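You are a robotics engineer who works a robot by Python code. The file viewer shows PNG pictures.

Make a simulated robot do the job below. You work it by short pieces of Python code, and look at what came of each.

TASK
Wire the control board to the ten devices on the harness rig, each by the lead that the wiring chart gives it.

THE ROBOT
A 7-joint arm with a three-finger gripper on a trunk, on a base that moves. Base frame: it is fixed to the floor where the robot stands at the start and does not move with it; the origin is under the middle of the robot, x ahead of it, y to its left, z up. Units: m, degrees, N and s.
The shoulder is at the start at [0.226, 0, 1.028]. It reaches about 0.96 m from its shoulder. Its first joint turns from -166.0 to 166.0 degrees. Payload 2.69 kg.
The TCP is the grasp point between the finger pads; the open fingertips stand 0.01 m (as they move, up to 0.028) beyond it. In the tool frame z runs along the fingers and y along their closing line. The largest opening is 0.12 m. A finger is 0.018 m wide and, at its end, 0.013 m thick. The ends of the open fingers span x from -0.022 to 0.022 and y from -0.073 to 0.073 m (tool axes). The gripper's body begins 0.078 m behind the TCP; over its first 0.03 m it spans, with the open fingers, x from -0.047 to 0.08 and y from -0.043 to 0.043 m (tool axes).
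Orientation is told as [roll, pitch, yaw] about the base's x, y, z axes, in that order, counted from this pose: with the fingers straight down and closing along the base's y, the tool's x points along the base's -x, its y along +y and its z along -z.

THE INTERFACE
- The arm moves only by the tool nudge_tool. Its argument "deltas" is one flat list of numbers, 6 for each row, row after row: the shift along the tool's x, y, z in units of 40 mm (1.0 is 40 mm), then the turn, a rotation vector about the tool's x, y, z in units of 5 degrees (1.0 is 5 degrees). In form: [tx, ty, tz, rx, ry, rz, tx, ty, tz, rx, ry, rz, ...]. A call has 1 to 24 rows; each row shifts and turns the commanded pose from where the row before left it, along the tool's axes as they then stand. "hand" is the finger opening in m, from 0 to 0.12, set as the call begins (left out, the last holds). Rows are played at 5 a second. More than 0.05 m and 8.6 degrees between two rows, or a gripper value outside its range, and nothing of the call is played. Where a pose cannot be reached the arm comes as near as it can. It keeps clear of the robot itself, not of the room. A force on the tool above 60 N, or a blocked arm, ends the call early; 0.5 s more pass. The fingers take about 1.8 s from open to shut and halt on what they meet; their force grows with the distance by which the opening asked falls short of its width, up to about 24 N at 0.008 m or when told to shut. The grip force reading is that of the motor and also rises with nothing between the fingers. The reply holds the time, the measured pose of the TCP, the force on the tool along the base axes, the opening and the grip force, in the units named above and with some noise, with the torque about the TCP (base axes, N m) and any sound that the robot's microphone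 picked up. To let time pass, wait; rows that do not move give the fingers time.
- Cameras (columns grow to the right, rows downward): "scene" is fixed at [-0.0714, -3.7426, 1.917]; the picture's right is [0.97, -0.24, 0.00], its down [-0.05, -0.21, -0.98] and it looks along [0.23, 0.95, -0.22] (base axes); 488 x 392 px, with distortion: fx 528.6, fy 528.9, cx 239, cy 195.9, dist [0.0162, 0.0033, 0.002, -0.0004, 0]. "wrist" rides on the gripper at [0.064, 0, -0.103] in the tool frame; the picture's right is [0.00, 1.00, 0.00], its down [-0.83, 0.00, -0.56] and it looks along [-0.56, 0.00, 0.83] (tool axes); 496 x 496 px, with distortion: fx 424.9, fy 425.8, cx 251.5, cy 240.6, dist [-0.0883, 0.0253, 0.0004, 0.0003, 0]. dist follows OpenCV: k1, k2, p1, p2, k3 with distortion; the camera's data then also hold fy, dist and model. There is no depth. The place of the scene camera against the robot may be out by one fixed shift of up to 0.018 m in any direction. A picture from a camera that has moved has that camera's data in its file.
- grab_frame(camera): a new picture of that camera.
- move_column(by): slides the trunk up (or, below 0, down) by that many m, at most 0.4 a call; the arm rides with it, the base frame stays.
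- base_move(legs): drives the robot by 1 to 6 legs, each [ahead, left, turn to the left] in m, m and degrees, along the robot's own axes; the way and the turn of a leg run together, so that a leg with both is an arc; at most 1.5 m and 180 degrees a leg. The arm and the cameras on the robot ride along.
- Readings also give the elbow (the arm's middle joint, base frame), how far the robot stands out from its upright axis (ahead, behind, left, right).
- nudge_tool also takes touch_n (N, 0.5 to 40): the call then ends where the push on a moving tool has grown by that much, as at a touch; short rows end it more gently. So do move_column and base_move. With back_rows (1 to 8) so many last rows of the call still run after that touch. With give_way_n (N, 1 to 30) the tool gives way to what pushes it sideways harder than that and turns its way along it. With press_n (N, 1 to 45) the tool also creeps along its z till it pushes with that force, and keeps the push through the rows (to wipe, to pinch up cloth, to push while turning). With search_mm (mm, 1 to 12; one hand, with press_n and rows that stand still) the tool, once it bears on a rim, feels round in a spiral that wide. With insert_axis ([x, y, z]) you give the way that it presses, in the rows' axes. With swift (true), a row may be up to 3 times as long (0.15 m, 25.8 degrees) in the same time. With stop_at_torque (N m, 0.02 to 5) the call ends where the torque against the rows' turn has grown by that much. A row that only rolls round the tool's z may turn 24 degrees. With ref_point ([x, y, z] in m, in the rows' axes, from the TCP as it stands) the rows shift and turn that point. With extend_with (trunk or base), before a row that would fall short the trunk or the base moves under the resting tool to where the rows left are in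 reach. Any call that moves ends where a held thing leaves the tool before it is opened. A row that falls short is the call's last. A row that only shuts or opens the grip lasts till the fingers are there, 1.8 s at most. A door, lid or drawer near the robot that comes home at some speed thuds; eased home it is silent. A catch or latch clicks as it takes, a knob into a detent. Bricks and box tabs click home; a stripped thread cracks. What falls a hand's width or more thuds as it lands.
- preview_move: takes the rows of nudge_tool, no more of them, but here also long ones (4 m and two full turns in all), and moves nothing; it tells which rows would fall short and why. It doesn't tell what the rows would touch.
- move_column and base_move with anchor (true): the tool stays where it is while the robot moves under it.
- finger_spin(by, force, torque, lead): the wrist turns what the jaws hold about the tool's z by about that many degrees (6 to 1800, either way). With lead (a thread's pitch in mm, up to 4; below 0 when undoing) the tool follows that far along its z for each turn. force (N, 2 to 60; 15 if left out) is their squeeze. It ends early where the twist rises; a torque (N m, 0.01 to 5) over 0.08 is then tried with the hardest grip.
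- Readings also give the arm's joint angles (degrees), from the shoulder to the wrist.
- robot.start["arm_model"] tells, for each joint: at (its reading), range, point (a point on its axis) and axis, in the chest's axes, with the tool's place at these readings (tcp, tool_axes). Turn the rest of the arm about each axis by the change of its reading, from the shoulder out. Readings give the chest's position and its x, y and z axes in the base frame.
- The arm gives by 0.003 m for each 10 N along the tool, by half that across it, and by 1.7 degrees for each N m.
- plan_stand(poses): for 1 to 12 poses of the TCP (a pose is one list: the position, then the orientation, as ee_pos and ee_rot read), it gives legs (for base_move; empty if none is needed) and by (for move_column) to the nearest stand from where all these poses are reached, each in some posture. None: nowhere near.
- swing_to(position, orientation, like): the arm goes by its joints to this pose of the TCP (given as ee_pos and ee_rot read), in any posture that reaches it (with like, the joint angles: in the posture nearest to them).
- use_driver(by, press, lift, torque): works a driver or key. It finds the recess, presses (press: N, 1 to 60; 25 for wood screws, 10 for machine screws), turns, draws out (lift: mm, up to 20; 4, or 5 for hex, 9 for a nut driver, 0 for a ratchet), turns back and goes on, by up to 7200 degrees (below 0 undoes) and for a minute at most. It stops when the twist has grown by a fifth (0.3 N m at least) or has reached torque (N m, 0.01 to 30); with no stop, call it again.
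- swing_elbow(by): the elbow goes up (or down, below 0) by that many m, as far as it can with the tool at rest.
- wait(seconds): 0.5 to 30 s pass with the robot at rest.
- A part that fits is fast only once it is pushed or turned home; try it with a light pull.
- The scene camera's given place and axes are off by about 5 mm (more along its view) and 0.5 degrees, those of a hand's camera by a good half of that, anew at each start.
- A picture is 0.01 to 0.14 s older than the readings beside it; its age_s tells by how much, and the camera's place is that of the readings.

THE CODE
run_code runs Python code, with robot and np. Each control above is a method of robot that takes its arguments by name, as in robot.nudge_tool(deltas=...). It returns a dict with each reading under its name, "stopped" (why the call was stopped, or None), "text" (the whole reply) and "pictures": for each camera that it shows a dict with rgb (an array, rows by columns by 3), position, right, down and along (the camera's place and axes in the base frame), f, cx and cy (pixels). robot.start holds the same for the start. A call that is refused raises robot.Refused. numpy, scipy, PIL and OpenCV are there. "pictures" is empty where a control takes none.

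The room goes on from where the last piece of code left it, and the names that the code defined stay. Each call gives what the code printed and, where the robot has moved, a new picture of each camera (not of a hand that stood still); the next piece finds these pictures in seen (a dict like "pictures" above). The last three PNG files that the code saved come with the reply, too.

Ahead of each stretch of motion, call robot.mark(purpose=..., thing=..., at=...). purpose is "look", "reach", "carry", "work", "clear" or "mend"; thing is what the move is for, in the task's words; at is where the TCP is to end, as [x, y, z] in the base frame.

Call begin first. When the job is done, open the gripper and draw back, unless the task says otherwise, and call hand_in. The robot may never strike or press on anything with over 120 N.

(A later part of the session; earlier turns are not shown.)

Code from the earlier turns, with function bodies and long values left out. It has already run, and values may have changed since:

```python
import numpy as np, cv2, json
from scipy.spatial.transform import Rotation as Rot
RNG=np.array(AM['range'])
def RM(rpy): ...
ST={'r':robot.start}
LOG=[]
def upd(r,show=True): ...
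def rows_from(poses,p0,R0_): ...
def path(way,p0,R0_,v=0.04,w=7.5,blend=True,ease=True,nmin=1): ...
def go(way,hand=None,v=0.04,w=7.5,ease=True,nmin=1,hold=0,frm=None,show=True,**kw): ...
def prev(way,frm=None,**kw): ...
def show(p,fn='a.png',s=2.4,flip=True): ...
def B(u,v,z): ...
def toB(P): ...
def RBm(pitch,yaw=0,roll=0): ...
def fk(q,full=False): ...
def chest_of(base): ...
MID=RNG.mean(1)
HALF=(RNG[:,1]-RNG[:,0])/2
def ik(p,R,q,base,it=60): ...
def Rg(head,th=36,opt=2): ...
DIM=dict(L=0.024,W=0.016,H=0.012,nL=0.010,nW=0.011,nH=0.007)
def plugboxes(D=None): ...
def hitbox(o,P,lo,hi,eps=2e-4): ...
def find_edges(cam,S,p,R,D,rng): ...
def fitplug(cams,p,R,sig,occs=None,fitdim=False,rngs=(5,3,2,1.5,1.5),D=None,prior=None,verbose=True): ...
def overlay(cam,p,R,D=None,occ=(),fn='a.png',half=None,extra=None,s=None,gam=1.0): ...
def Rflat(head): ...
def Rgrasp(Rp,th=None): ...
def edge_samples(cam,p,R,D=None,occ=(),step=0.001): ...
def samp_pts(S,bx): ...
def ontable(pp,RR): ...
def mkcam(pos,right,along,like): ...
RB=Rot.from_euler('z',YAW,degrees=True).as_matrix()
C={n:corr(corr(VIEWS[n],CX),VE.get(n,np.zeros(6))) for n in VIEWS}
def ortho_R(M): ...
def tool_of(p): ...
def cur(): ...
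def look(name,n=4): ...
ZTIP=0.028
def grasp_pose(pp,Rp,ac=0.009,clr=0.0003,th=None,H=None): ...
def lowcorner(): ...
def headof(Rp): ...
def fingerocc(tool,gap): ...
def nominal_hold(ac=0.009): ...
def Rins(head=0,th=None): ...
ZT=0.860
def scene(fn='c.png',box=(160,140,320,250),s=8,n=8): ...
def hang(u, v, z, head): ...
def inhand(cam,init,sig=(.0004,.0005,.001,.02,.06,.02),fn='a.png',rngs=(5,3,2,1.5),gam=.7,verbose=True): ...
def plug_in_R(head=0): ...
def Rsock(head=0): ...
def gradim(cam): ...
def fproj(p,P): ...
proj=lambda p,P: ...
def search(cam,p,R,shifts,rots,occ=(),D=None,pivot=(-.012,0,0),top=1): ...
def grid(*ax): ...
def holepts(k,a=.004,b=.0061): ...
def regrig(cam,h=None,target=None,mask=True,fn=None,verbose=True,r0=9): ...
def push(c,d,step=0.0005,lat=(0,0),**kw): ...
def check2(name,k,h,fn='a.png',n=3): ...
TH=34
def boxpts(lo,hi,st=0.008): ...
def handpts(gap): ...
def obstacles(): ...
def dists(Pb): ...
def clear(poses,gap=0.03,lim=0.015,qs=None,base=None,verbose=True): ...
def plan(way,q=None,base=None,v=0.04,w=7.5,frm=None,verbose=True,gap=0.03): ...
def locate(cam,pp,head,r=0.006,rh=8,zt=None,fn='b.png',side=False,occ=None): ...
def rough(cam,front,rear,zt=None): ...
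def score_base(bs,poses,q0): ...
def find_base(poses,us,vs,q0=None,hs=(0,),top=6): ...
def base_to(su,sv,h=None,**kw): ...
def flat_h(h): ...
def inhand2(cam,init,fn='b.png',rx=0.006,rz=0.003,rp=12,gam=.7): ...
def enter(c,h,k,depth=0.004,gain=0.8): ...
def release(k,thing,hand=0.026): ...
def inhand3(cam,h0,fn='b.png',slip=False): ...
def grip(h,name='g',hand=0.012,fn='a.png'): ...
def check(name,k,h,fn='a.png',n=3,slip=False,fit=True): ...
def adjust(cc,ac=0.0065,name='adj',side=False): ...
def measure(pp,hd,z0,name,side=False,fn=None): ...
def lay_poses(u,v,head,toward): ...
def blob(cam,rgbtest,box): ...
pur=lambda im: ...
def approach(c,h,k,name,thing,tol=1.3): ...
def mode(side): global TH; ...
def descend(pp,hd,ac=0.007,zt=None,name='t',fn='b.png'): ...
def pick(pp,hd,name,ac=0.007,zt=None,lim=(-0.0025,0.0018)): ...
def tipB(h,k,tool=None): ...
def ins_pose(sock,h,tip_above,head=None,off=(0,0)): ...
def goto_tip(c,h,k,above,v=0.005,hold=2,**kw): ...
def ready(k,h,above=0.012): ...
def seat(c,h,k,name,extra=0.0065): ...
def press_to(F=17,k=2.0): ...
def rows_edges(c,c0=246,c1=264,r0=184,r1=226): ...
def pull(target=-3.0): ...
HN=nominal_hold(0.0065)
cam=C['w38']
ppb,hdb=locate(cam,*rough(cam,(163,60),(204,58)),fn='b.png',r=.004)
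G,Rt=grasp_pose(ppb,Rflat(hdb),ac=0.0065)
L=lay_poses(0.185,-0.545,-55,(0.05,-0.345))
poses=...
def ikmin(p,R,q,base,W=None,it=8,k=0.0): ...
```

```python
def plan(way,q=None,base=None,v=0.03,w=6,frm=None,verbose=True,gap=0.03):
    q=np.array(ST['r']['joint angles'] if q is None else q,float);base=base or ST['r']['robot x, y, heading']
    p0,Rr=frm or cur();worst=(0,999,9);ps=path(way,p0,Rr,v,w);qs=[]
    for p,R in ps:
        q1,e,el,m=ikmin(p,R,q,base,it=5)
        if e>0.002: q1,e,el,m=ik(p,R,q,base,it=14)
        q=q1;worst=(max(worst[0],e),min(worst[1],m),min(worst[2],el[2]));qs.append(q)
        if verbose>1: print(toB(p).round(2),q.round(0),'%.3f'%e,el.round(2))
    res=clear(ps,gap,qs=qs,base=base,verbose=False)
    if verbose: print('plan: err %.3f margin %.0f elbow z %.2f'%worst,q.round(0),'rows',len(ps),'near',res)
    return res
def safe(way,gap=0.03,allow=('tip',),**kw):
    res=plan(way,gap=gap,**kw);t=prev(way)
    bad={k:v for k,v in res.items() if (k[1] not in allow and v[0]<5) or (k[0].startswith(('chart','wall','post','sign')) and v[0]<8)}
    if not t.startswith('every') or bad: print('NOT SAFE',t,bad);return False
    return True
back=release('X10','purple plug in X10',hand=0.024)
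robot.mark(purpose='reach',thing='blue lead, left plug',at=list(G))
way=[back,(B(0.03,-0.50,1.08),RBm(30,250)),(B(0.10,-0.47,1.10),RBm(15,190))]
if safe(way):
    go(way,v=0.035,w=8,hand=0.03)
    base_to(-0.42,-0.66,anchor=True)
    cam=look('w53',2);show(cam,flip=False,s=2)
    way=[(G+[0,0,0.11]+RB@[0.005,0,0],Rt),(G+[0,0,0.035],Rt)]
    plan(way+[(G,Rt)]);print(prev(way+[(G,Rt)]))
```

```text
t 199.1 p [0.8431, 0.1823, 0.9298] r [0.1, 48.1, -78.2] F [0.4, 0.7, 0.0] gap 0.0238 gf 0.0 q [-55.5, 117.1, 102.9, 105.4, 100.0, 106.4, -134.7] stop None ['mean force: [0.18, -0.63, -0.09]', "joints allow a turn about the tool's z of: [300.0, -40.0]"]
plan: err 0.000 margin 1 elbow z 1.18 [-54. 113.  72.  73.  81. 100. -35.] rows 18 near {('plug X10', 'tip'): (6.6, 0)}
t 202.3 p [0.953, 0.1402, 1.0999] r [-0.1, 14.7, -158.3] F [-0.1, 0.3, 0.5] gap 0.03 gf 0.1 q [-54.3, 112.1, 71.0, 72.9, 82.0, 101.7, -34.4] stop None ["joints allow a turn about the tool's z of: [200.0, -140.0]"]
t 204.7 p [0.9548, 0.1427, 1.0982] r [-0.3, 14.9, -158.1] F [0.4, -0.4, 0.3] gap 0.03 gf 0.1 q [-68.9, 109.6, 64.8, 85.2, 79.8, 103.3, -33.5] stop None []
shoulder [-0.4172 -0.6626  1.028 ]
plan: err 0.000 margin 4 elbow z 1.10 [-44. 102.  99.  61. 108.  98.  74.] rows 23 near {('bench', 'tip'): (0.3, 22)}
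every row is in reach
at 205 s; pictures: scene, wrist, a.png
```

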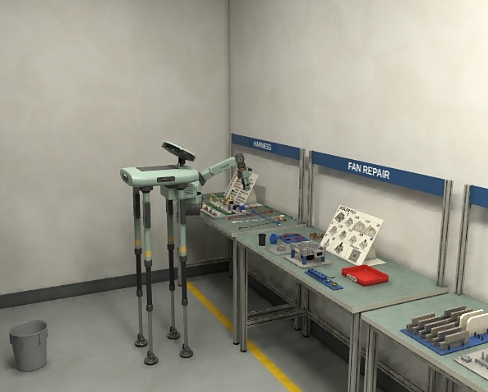

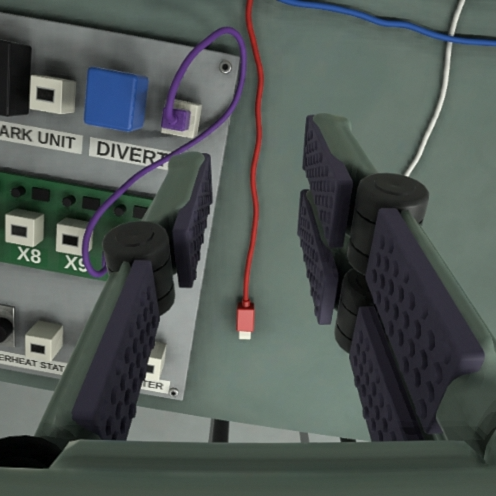

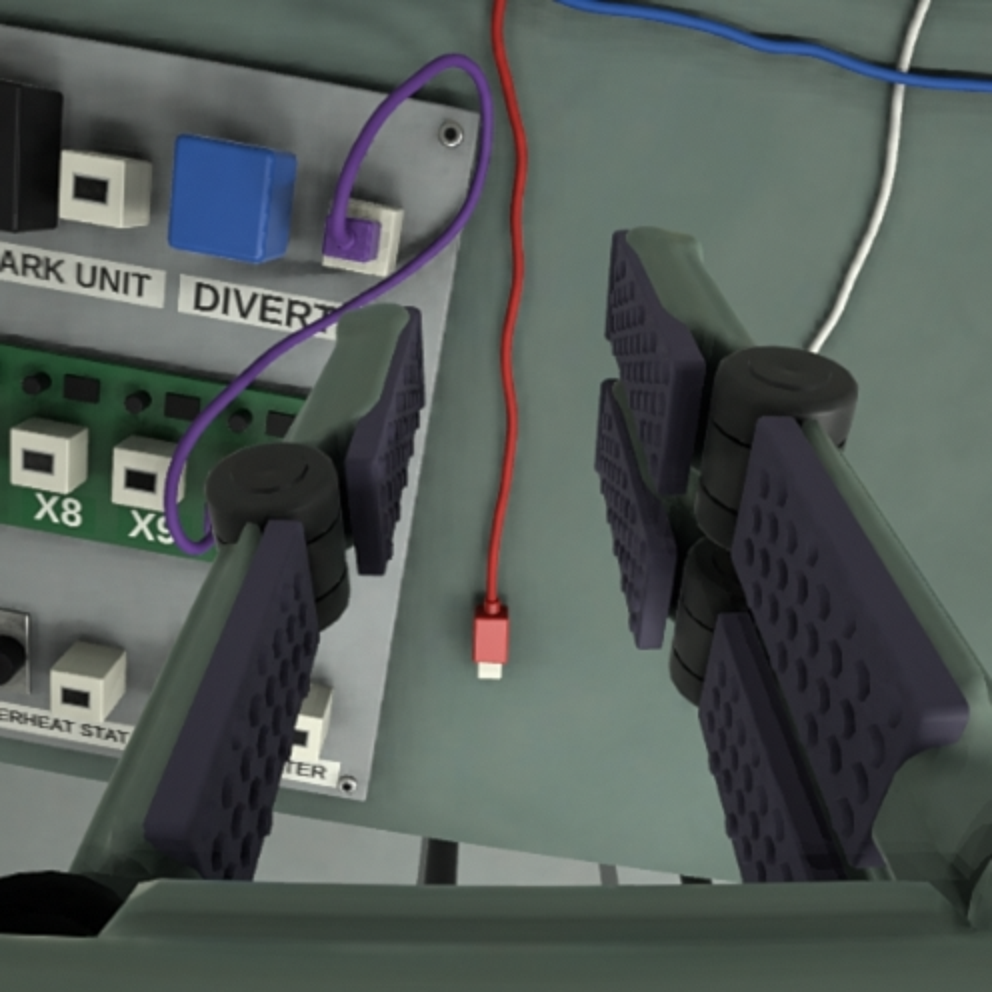

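```python
go(way,v=0.035,w=7.5,hold=1)
cam=look('w54',3);pp,hd=locate(cam,ppb,hdb,r=.006,rh=6,fn=None)
HOLD=pick(pp,hd,'w55',ac=0.0065)
```

```text
t 208.7 p [1.0484, 0.2482, 0.9312] r [0.0, -34.4, 103.1] F [0.0, -0.3, -0.8] gap 0.03 gf 0.1 q [-44.1, 105.1, 99.2, 59.9, 105.4, 99.5, 75.7] stop None ["joints allow a turn about the tool's z of: [90.0, -250.0]"]
search score 0.473 [-0.0286  0.9667  0.    ] (0, 0, np.float64(-3.0))
fit n 111 rms 0.35 d [-0.7  -0.07  0.02] [-0.   0.  -0.8] sd [0.17 0.04 0.1 ] [0.1 0.1 0.3] {}
plug at [ 0.2149 -0.3564  0.8666] heading 87.9
t 212.1 p [1.0483, 0.2478, 0.8955] r [-0.1, -33.9, 99.4] F [0.5, -0.1, 1.2] gap 0.03 gf 0.1 q [-46.5, 103.0, 100.1, 64.5, 106.5, 95.6, 75.3] stop stopped in row 14: the force on the tool changed by as much as was asked; the commanded pose now lies on the row's line, as far along as the tool got ["joints allow a turn about the tool's z of: [90.0, -260.0]", "stopped in row 14: the force on the tool changed by as much as was asked; the commanded pose now lies on the row's line, as far along as the tool got"]
corner [ 0.1992 -0.3837  0.8596]
search score 0.451 [2.3 0.8 0. ] (0, 0, np.float64(0.5))
fit n 108 rms 0.39 d [-1.04 -0.05  0.01] [-0.   0.   0.3] sd [0.23 0.05 0.1 ] [0.1 0.1 0.3] {}
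plug at [ 0.2141 -0.3551  0.8658] heading 88.7
finger corner a,lat,h [ 5.7 -1.   7.5]
t 212.6 p [1.0483, 0.2477, 0.8954] r [-0.1, -33.9, 99.4] F [0.3, 0.0, -0.2] gap 0.0161 gf 8.4 q [-46.5, 103.0, 100.1, 64.6, 106.5, 95.7, 75.3] stop None ['mean force: [-0.1, 0.2, 0.06]', "joints allow a turn about the tool's z of: [90.0, -260.0]"]
search score 0.472 [0.   0.   0.45] (0, np.float64(2.0), 0)
in hand [-5.68 -0.06 39.  ] tip [-13.61  -0.07  44.75] turn [-0.1  2.   0.1] finger corner a,h [5.7 6.8] W 15.81
at 213 s; pictures: scene, wrist, b.png, a.png
```

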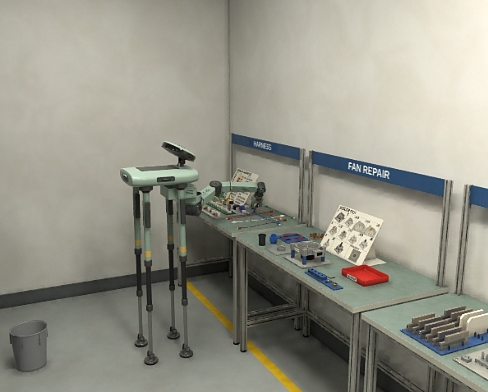

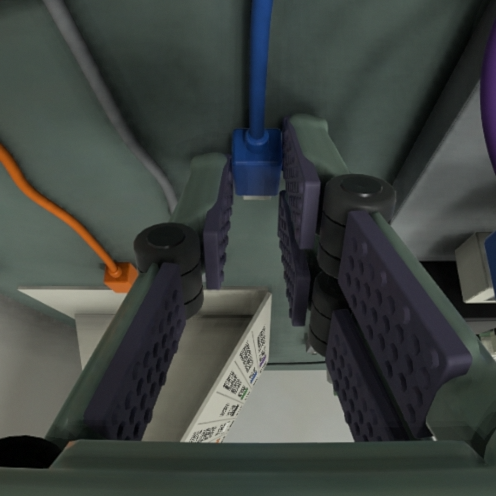

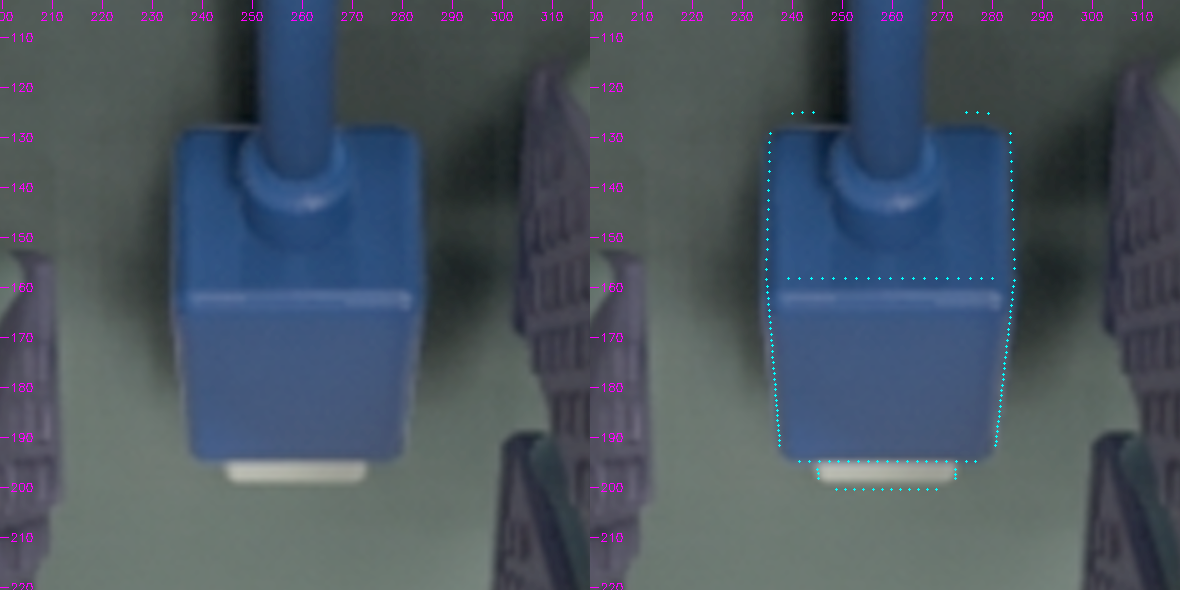

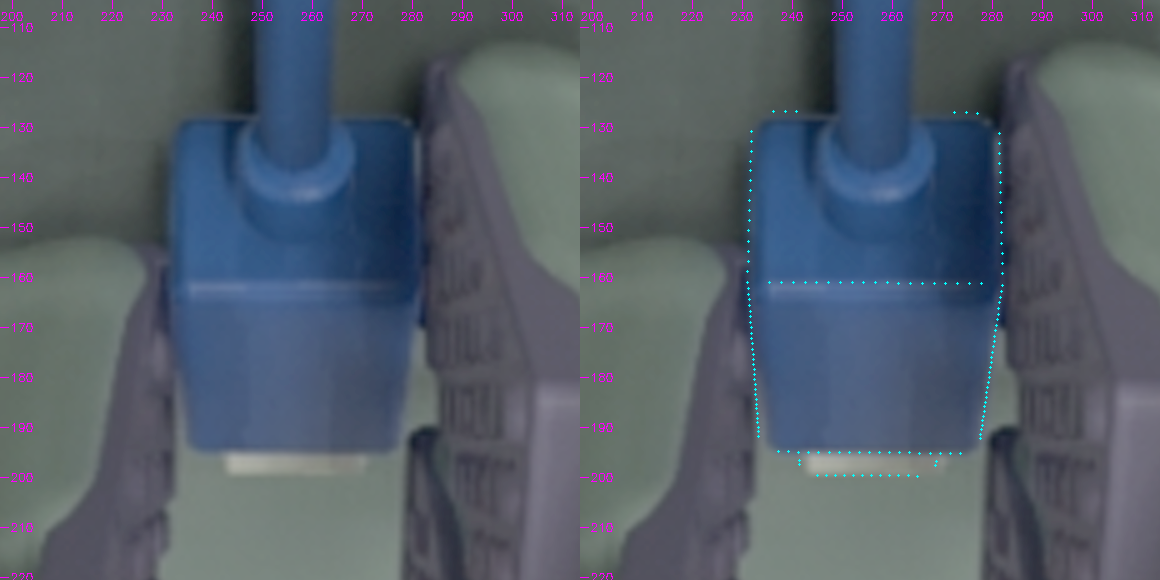

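```python
def inhand3(cam,h0,fn='b.png',slip=False):
    if slip: return inhand2(cam,h0,fn=fn)
    init=flat_h(h0);p,R=cam['tool'];occ=fingerocc(cam['tool'],cam['gap'])
    pp,Rp=search(cam,p+R@init[0],R@init[1],grid([0],[0],np.arange(-.0015,.0016,.00015)),[(0,a,0) for a in np.arange(-5,5.1,.5)],occ)
    pp,Rp,DD=fitplug([cam],pp,Rp,[.0002,.00006,.001,.004,.05,.002],occs=[occ],rngs=(2.5,1.5,1.2),fitdim=['W'],verbose=False)
    h=(R.T@(pp-p),R.T@Rp)
    if fn: overlay(cam,pp,Rp,DD,occ=occ,fn=fn,gam=.6)
    e=Rot.from_matrix(h[1]@Rgrasp(np.eye(3))).as_rotvec();c=h[1].T@(np.array([.009,0,ZTIP])-h[0])+[.024,0,DIM['H']/2]
    print('in hand',(h[0]*1e3).round(2),'tip',((h[0]+h[1][:,0]*DIM['nL'])*1e3).round(2),'turn',np.degrees(e).round(1),'finger corner a,h',(c[[0,2]]*1e3).round(1),'W %.2f'%(DD['W']*1e3))
    return h
HOLD=inhand3(ST['grip'],HOLD,fn=None)
p,R=cur()
way=[(p+[0,0,0.04],R),(B(0.21,-0.45,1.03),RBm(-5,90)),(B(0.20,-0.62,1.10),Rins(-88)),(B(0.19,-0.62,1.25),Rins(-80)),(L[0][0]+[0,0,.015],L[0][1]),L[0]]
if safe(way,gap=.016):
    robot.mark(purpose='carry',thing='blue lead',at=list(way[-1][0]))
    go(way,v=0.027,w=5)
    cam=look('w56',1);h=inhand3(cam,HOLD,fn='b.png');show(cam,flip=False,s=1.6)
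```

```text
search score 0.471 [ 0.  0. -0.] (0, np.float64(0.0), 0)
in hand [-5.68 -0.06 39.01] tip [-13.61  -0.07  44.77] turn [-0.1  2.   0.1] finger corner a,h [5.7 6.8] W 15.81
plan: err 0.000 margin 4 elbow z 1.08 [-66. 104.  50.  61.  53.  91.  39.] rows 28 near {('bench', 'tip'): (9, 0)}
t 214.6 p [1.0546, 0.1995, 0.9995] r [-0.1, -13.4, 101.1] F [0.0, -0.3, 0.1] gap 0.0124 gf 0.0 q [-43.4, 108.2, 88.1, 50.4, 90.6, 104.6, 83.9] stop stopped in row 8: the held thing left the tool; the commanded pose is now the measured one ["joints allow a turn about the tool's z of: [80.0, -250.0]", 'stopped in row 8: the held thing left the tool; the commanded pose is now the measured one']
search score 0.265 [0.  0.  0.9] (0, np.float64(-3.5), 0)
in hand [-6.98  0.02 37.12] tip [-15.34   0.02  42.24] turn [-0.  -2.5  0. ] finger corner a,h [5.6 6. ] W 14.75
at 215 s; pictures: scene, wrist, b.png, a.png
```

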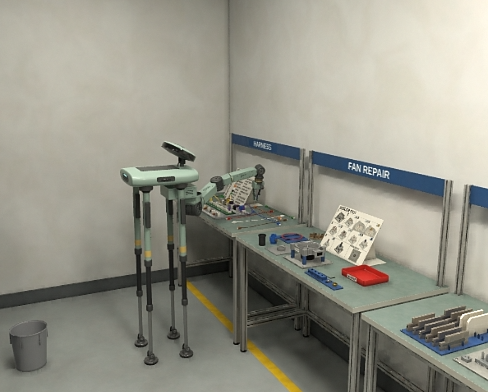

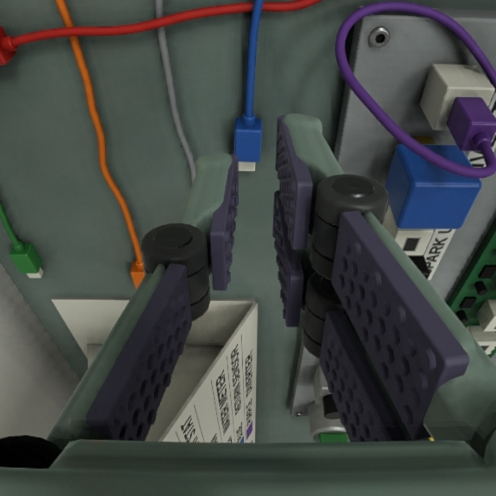

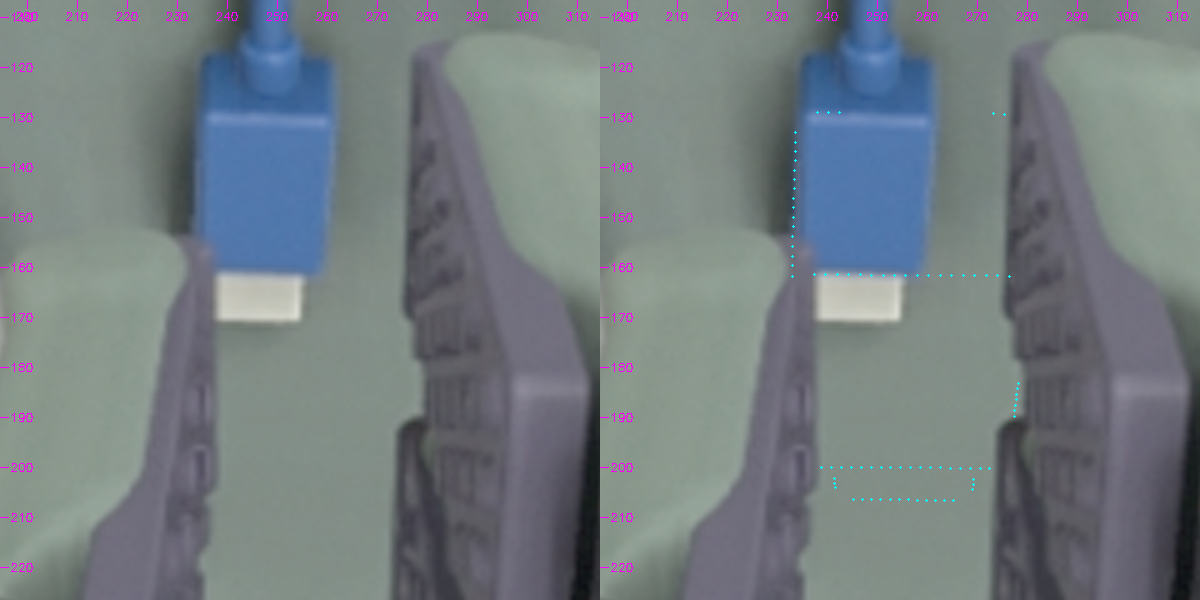

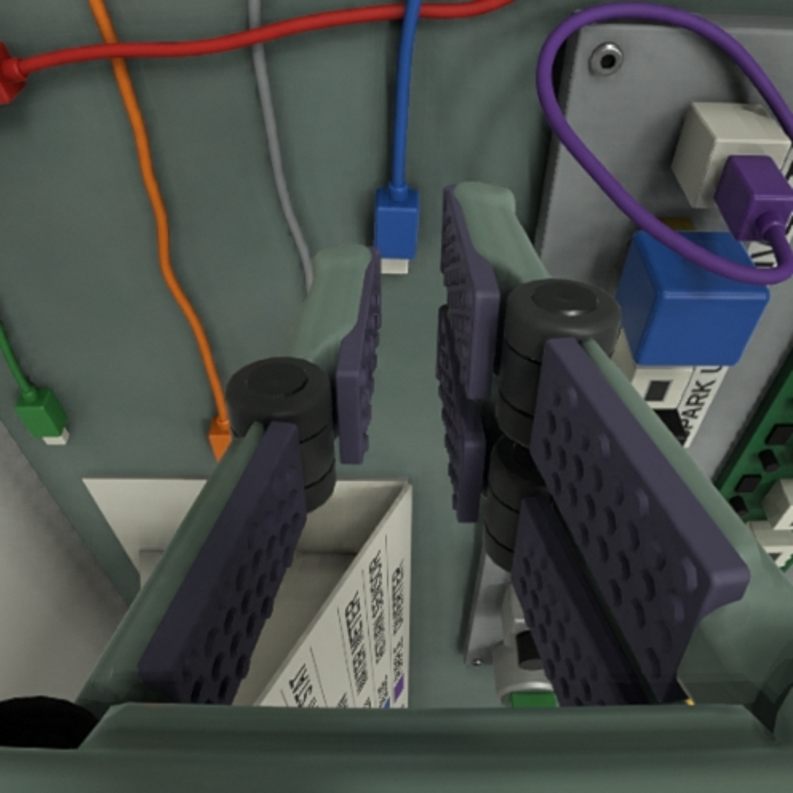

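```python
def pitch_of(cam,pp,hd,zt,fn=None):
    """plug resting on its front lower edge; returns pose and tail-up angle"""
    occ=fingerocc(cam['tool'],cam['gap']);Rp=Rflat(hd);p0=np.array([pp[0],pp[1],zt+DIM['H']/2]);g=np.arange(-.004,.0041,.0003)
    a,b=search(cam,p0,Rp,grid(g,np.arange(-.001,.0011,.00033),[0]),[(0,t,0) for t in np.arange(-2,10.1,1)],occ,pivot=(0,0,-DIM['H']/2))
    a,b,_=fitplug([cam],a,b,[.002,.001,.0005,.003,.03,.02],occs=[occ],rngs=(2,1.5,1.2),prior=lambda P,R:[(P[2]-zt-DIM['H']/2)/.0001])
    t=np.degrees(np.arcsin(-b[2,0]));print('tail up %.1f'%t)
    if fn: overlay(cam,a,b,occ=occ,fn=fn,gam=.6)
    return a,b,t
for n,hd_,u,v in [('w55t',88.7,0.2141,-0.3551),('w54',87.9,0.2149,-0.3564),('w34c',180,-0.1461,0.3026),('w27',116,0.1281,0.2367)]:
    c=C[n];p,R=c['tool'];z=(p+R@[.022,.015,ZTIP])[2]-.0003 if n!='w54' else ZT
    pitch_of(c,B(u,v,0),hd_,z)
cam=C['w56'];pp,hd=locate(cam,*rough(cam,(247,160),(248.5,130)),r=.005,fn=None)
G,Rt=grasp_pose(pp,Rflat(hd),ac=0.008,th=32)
robot.mark(purpose='mend',thing='blue lead, left plug',at=list(G))
go([(G+[0,0,0.06],Rt),(G+[0,0,0.028],Rt)],v=0.03,hand=0.03,hold=1)
cam=look('w57',3);pp,hd=locate(cam,pp,hd,r=.005,rh=5,fn=None);a,b,t=pitch_of(cam,pp,hd,ZT,fn='b.png')
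```

```text
search score 0.528 [-1.   -0.01  0.  ] (0, np.float64(3.0), 0)
fit n 106 rms 0.37 d [0.17 0.03 0.03] [-0.  -0.1  0.2] sd [0.21 0.05 0.11] [0.2 0.3 0.3] {}
tail up 2.9
search score 0.540 [-0.7  -0.01  0.  ] (0, np.float64(3.0), 0)
fit n 110 rms 0.27 d [ 0.09 -0.06  0.03] [-0.1  0.   0.1] sd [0.16 0.04 0.12] [0.2 0.3 0.3] {}
tail up 3.0
search score 0.517 [-0.4  -0.01  0.  ] (0, np.float64(2.0), 0)
fit n 106 rms 0.28 d [-0.03 -0.06  0.07] [ 0.   0.1 -0. ] sd [0.22 0.04 0.11] [0.2 0.3 0.3] {}
tail up 2.1
search score 0.580 [-0.1  -0.01  0.  ] (0, np.float64(0.0), 0)
fit n 108 rms 0.42 d [0.12 0.05 0.16] [ 0.   0.4 -0.1] sd [0.2  0.05 0.13] [0.2 0.4 0.3] {}
tail up 0.4
search score 0.580 [ 0.0381 -0.4657  0.    ] (0, 0, np.float64(1.0))
fit n 110 rms 0.41 d [-0.04  0.17  0.  ] [-0.   0.  -0.8] sd [0.16 0.07 0.1 ] [0.1 0.1 0.3] {}
plug at [ 0.2157 -0.357   0.8665] heading 87.3
t 216.1 p [1.0494, 0.2488, 0.9237] r [0.1, -32.3, 98.9] F [0.1, 0.0, 0.2] gap 0.0303 gf 0.1 q [-46.3, 105.3, 99.1, 62.6, 103.8, 96.5, 78.2] stop None ["joints allow a turn about the tool's z of: [90.0, -260.0]"]
search score 0.470 [-0.4752  0.1712  0.    ] (0, 0, np.float64(1.0))
fit n 112 rms 0.40 d [-0.74  0.    0.03] [ 0.   0.  -0.9] sd [0.18 0.05 0.1 ] [0.1 0.1 0.3] {}
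plug at [ 0.2154 -0.3582  0.8666] heading 87.4
search score 0.533 [-0.7  -0.01  0.  ] (0, np.float64(3.0), 0)
fit n 110 rms 0.34 d [ 0.09 -0.03 -0.02] [ 0.  -0.3 -0.2] sd [0.16 0.05 0.11] [0.2 0.3 0.3] {}
tail up 2.7
at 216 s; pictures: scene, wrist, b.png
```

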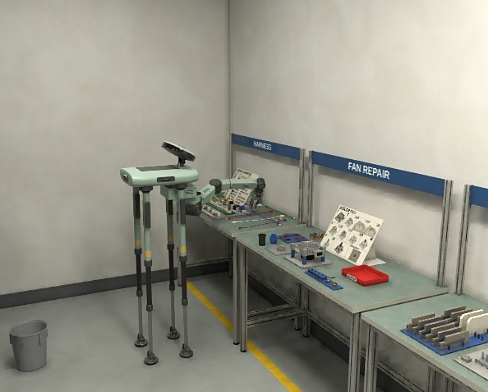

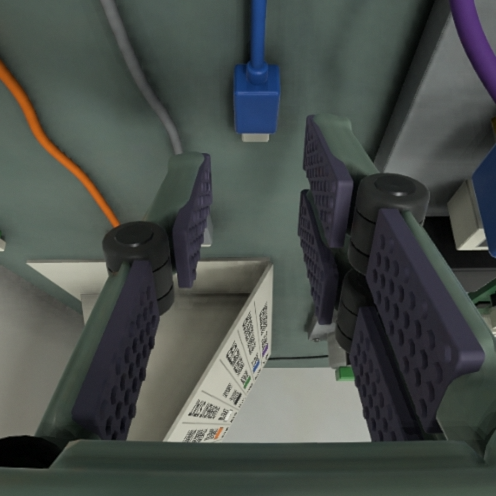

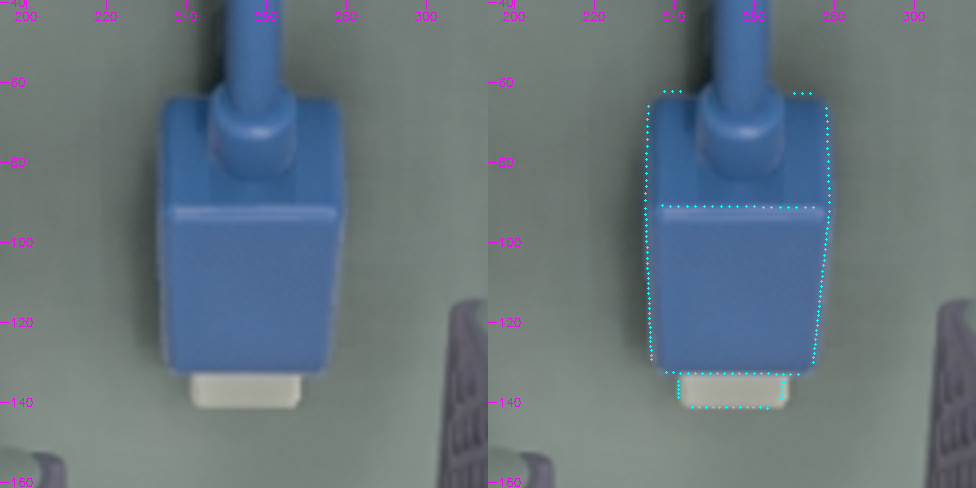

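```python
import inspect
print(TH,DIM,toB(pp),hd)
cam=look('bl_again',4)
show(cam)
```

```text
34 {'L': 0.024, 'W': 0.0154, 'H': 0.0131, 'nL': 0.0098, 'nW': 0.0104, 'nH': 0.0069} [ 0.2154 -0.3582  0.8666] 87.39862680528222
at 216 s; pictures: a.png
```

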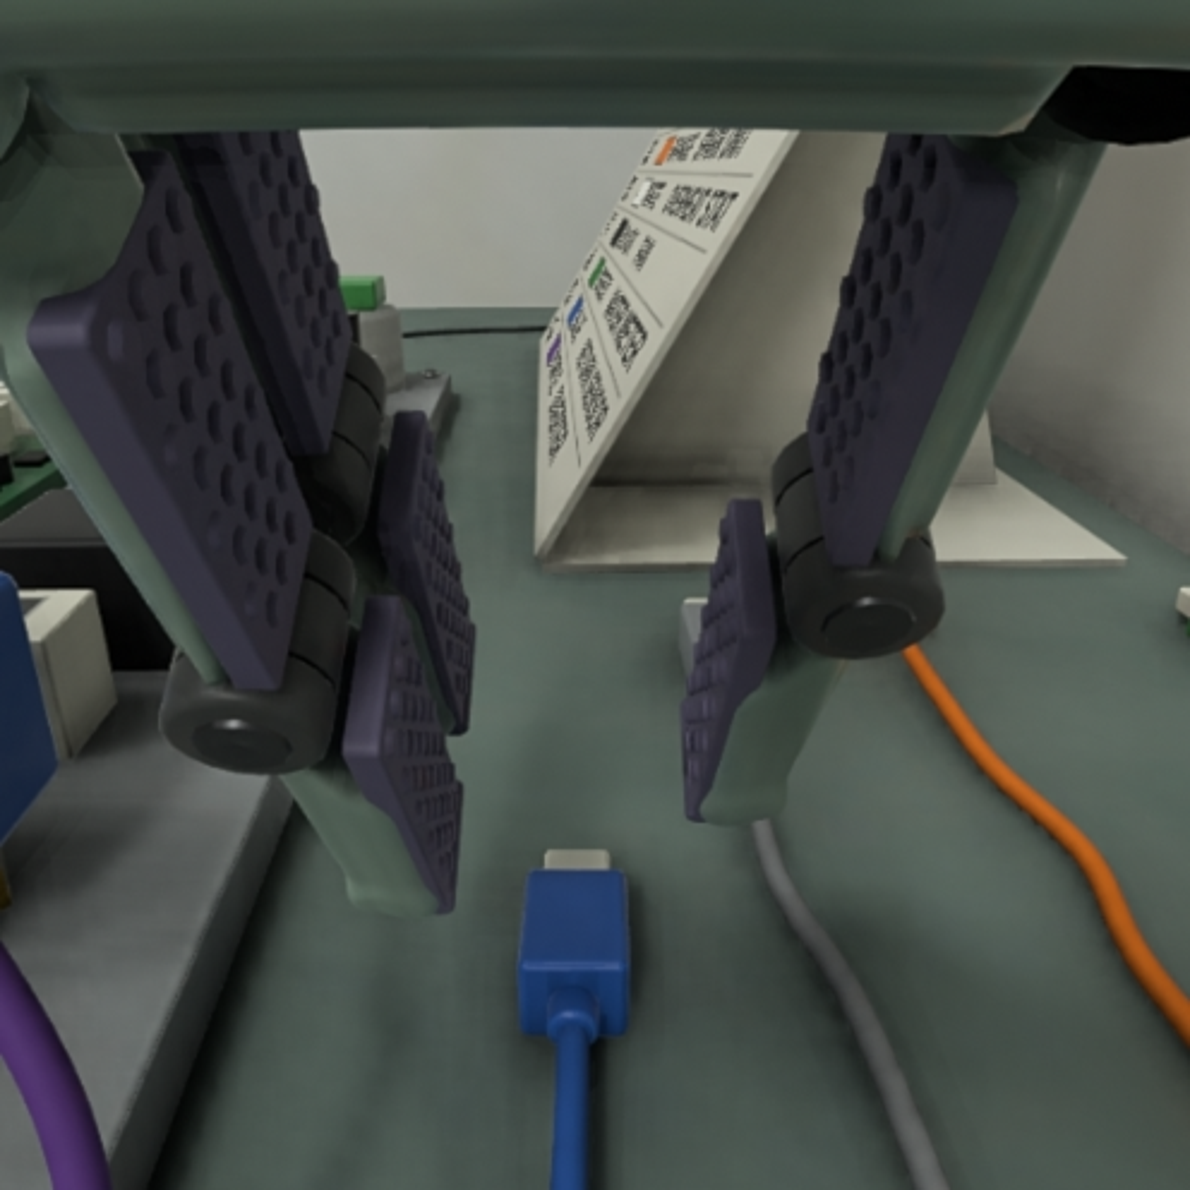

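```python
TH=32
pp,hd=locate(cam,pp,hd,r=.004,rh=4,fn=None)
G,Rt=grasp_pose(np.array([pp[0],pp[1],ZT+DIM['H']/2]),Rflat(hd),ac=0.0078,clr=0)
print(safe([(G+[0,0,0.001],Rt)],gap=0.03))
print(plan([(G+[0,0,0.001],Rt)]))
print(toB(cur()[0]),toB(G))
```

```text
search score 0.469 [0.5003 0.1789 0.    ] (0, 0, np.float64(0.5))
fit n 112 rms 0.40 d [-0.5  -0.17  0.03] [ 0.   0.  -0.5] sd [0.18 0.05 0.1 ] [0.1 0.1 0.3] {}
plug at [ 0.2154 -0.3582  0.8666] heading 87.4
plan: err 0.000 margin 19 elbow z 1.10 [-46. 103. 100.  64. 105.  95.  77.] rows 2 near {('bench', 'tip'): (1.0, 1)}
True
plan: err 0.000 margin 19 elbow z 1.10 [-46. 103. 100.  64. 105.  95.  77.] rows 2 near {('bench', 'tip'): (1.0, 1)}
{('bench', 'tip'): (1.0, 1)}
[ 0.2142 -0.3825  0.9229] [ 0.2144 -0.3816  0.8954]
at 216 s; pictures: scene, wrist
```

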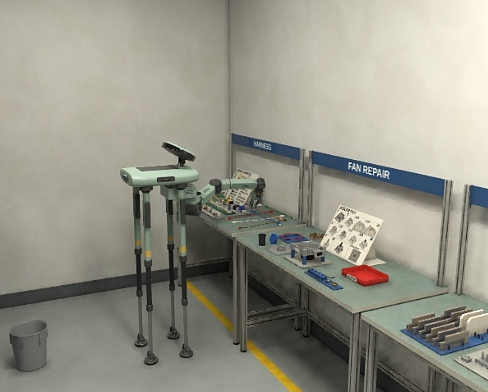

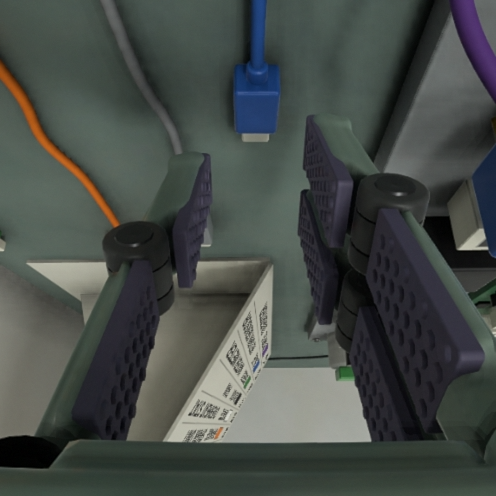

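```python
robot.mark(purpose='mend',thing='blue lead, plug for X9',at=list(G))
HOLD=pick(pp,hd,'bl2',ac=0.0078,lim=(-0.0015,0.0008))
```

```text
t 219.3 p [1.0486, 0.2504, 0.8952] r [-0.2, -32.2, 98.9] F [0.2, -0.1, 1.2] gap 0.0303 gf 0.0 q [-47.1, 103.4, 100.2, 64.3, 104.7, 94.4, 76.6] stop stopped in row 13: the force on the tool changed by as much as was asked; the commanded pose now lies on the row's line, as far along as the tool got ["joints allow a turn about the tool's z of: [90.0, -260.0]", "stopped in row 13: the force on the tool changed by as much as was asked; the commanded pose now lies on the row's line, as far along as the tool got"]
corner [ 0.2    -0.3829  0.8603]
search score 0.487 [ 2.3 -0.7  0. ] (0, 0, np.float64(0.5))
fit n 108 rms 0.41 d [-0.77 -0.05  0.05] [-0.   0.  -0.5] sd [0.21 0.04 0.1 ] [0.1 0.1 0.3] {}
plug at [ 0.2163 -0.3567  0.8666] heading 87.4
finger corner a,lat,h [8.1 0.1 7.2]
t 219.8 p [1.0485, 0.2504, 0.8952] r [-0.2, -32.2, 98.9] F [-0.4, 0.6, 0.6] gap 0.0161 gf 7.8 q [-47.1, 103.4, 100.2, 64.3, 104.7, 94.5, 76.6] stop None ['mean force: [0.28, 0.45, -0.09]', "joints allow a turn about the tool's z of: [90.0, -260.0]"]
search score 0.487 [0.   0.   0.15] (0, np.float64(1.5), 0)
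in hand [-4.   -0.05 37.12] tip [-12.1   -0.06  42.64] turn [0.  2.2 0.1] finger corner a,h [8.1 6.8] W 15.75
at 220 s; pictures: scene, wrist, b.png, a.png
```

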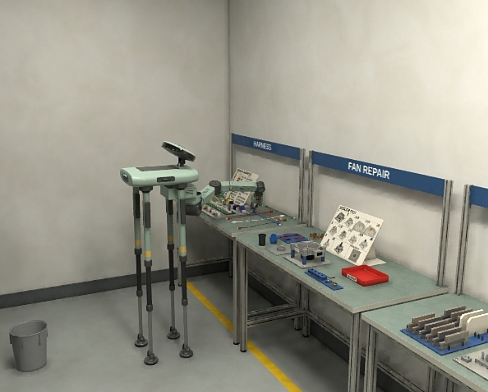

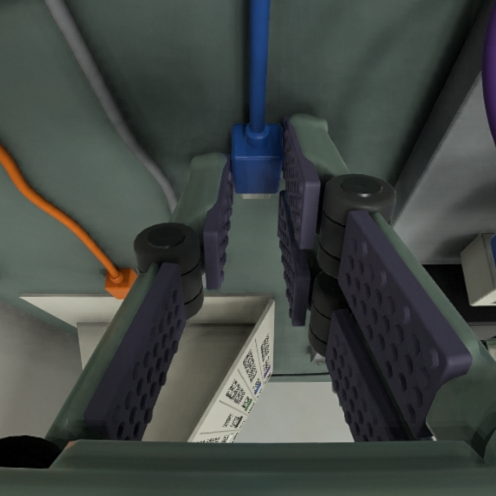

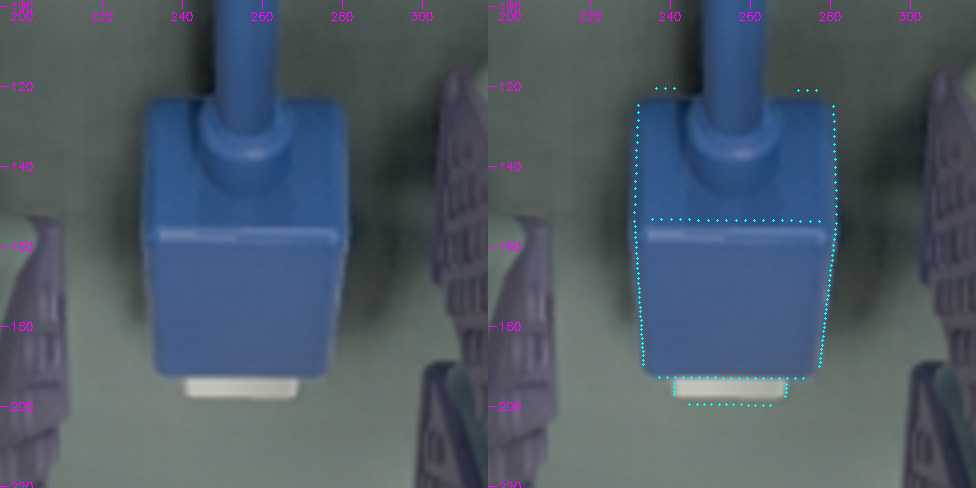

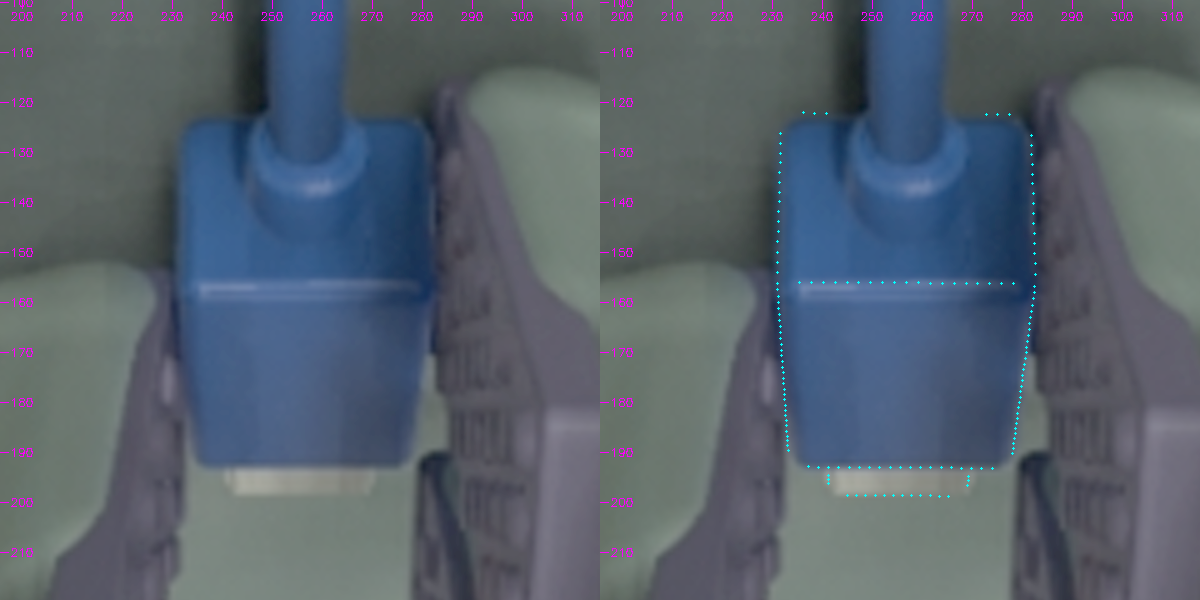

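```python
TH=34
p,R=cur()
robot.mark(purpose='carry',thing='blue lead, plug for X9',at=list(ins_pose('X9',HOLD,0.012)[0]))
zs=[0,0,0.001,0.003,0.007,0.013,0.022,0.034]
r=upd(robot.nudge_tool(deltas=rows_from([(p+[0,0,z],R) for z in zs],p,R)))
cam=look('bl_lift',2);h2=inhand3(cam,HOLD,fn='a.png')
```

```text
t 221.9 p [1.0495, 0.25, 0.9297] r [-0.2, -32.2, 98.9] F [0.1, 0.8, -0.1] gap 0.0161 gf 9.5 q [-46.5, 106.0, 99.0, 62.5, 103.2, 96.4, 78.8] stop None ["joints allow a turn about the tool's z of: [90.0, -260.0]"]
search score 0.506 [ 0.  0. -0.] (0, np.float64(-0.5), 0)
in hand [-4.01 -0.01 37.14] tip [-12.03  -0.02  42.78] turn [-0.   1.1  0. ] finger corner a,h [8.1 6.5] W 15.68
at 222 s; pictures: scene, wrist, a.png
```

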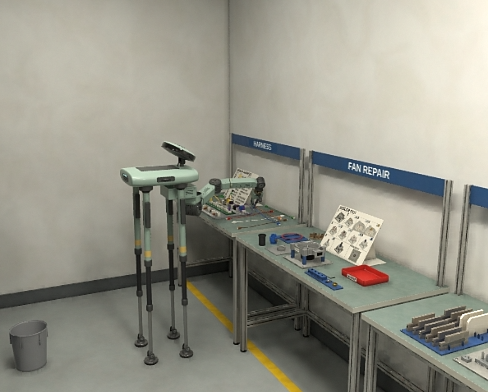

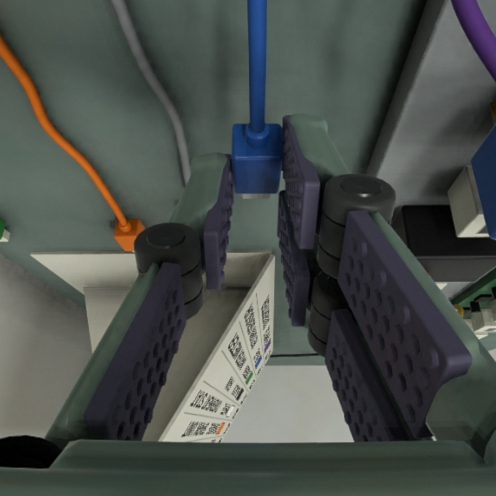

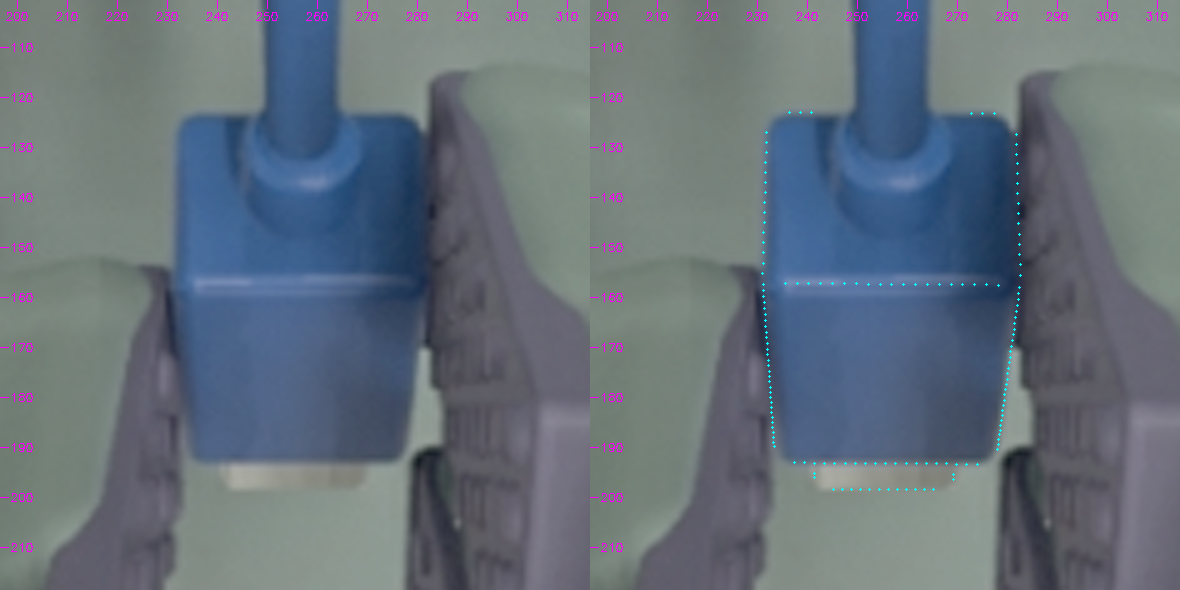

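```python
HOLD=h2
p,R=cur()
print([ (toB(a).round(3)) for a,b in L])
way=[(p+[0,0,0.03],R),(B(0.21,-0.45,1.03),RBm(-5,90)),(B(0.20,-0.62,1.10),Rins(-88)),(B(0.19,-0.62,1.25),Rins(-80)),(L[0][0]+[0,0,.015],L[0][1]),L[0]]
if safe(way,gap=0.016):
    go(way,v=0.03,w=6,hold=1)
    cam=look('bl_hang',2);h2=inhand3(cam,HOLD,fn=None);show(cam,flip=False);scene()
```

```text
[array([ 0.137, -0.477,  1.235]), array([ 0.129, -0.465,  1.2  ]), array([ 0.087, -0.402,  1.16 ])]
plan: err 0.000 margin 4 elbow z 1.09 [-67. 104.  52.  61.  52.  91.  40.] rows 28 near {}
t 225.5 p [1.0764, 0.0378, 1.0913] r [0.0, 46.5, 103.1] F [-0.2, 0.2, -0.2] gap 0.0161 gf 9.6 q [-42.8, 99.4, 61.9, 43.8, 55.5, 105.8, 68.9] stop None ["joints allow a turn about the tool's z of: [100.0, -260.0]"]
t 228.8 p [0.9909, 0.1407, 1.2337] r [-0.1, 56.1, 136.4] F [0.4, -0.6, -0.1] gap 0.0161 gf 9.5 q [-67.1, 103.7, 51.2, 61.5, 52.0, 91.0, 39.8] stop None ["joints allow a turn about the tool's z of: [140.0, -160.0]"]
search score 0.483 [0.  0.  0.3] (0, np.float64(1.5), 0)
in hand [-4.04 -0.02 37.12] tip [-11.99  -0.03  42.85] turn [-0.   1.8  0. ] finger corner a,h [8.1 6.3] W 15.77
at 233 s; pictures: scene, wrist, a.png, c.png
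```

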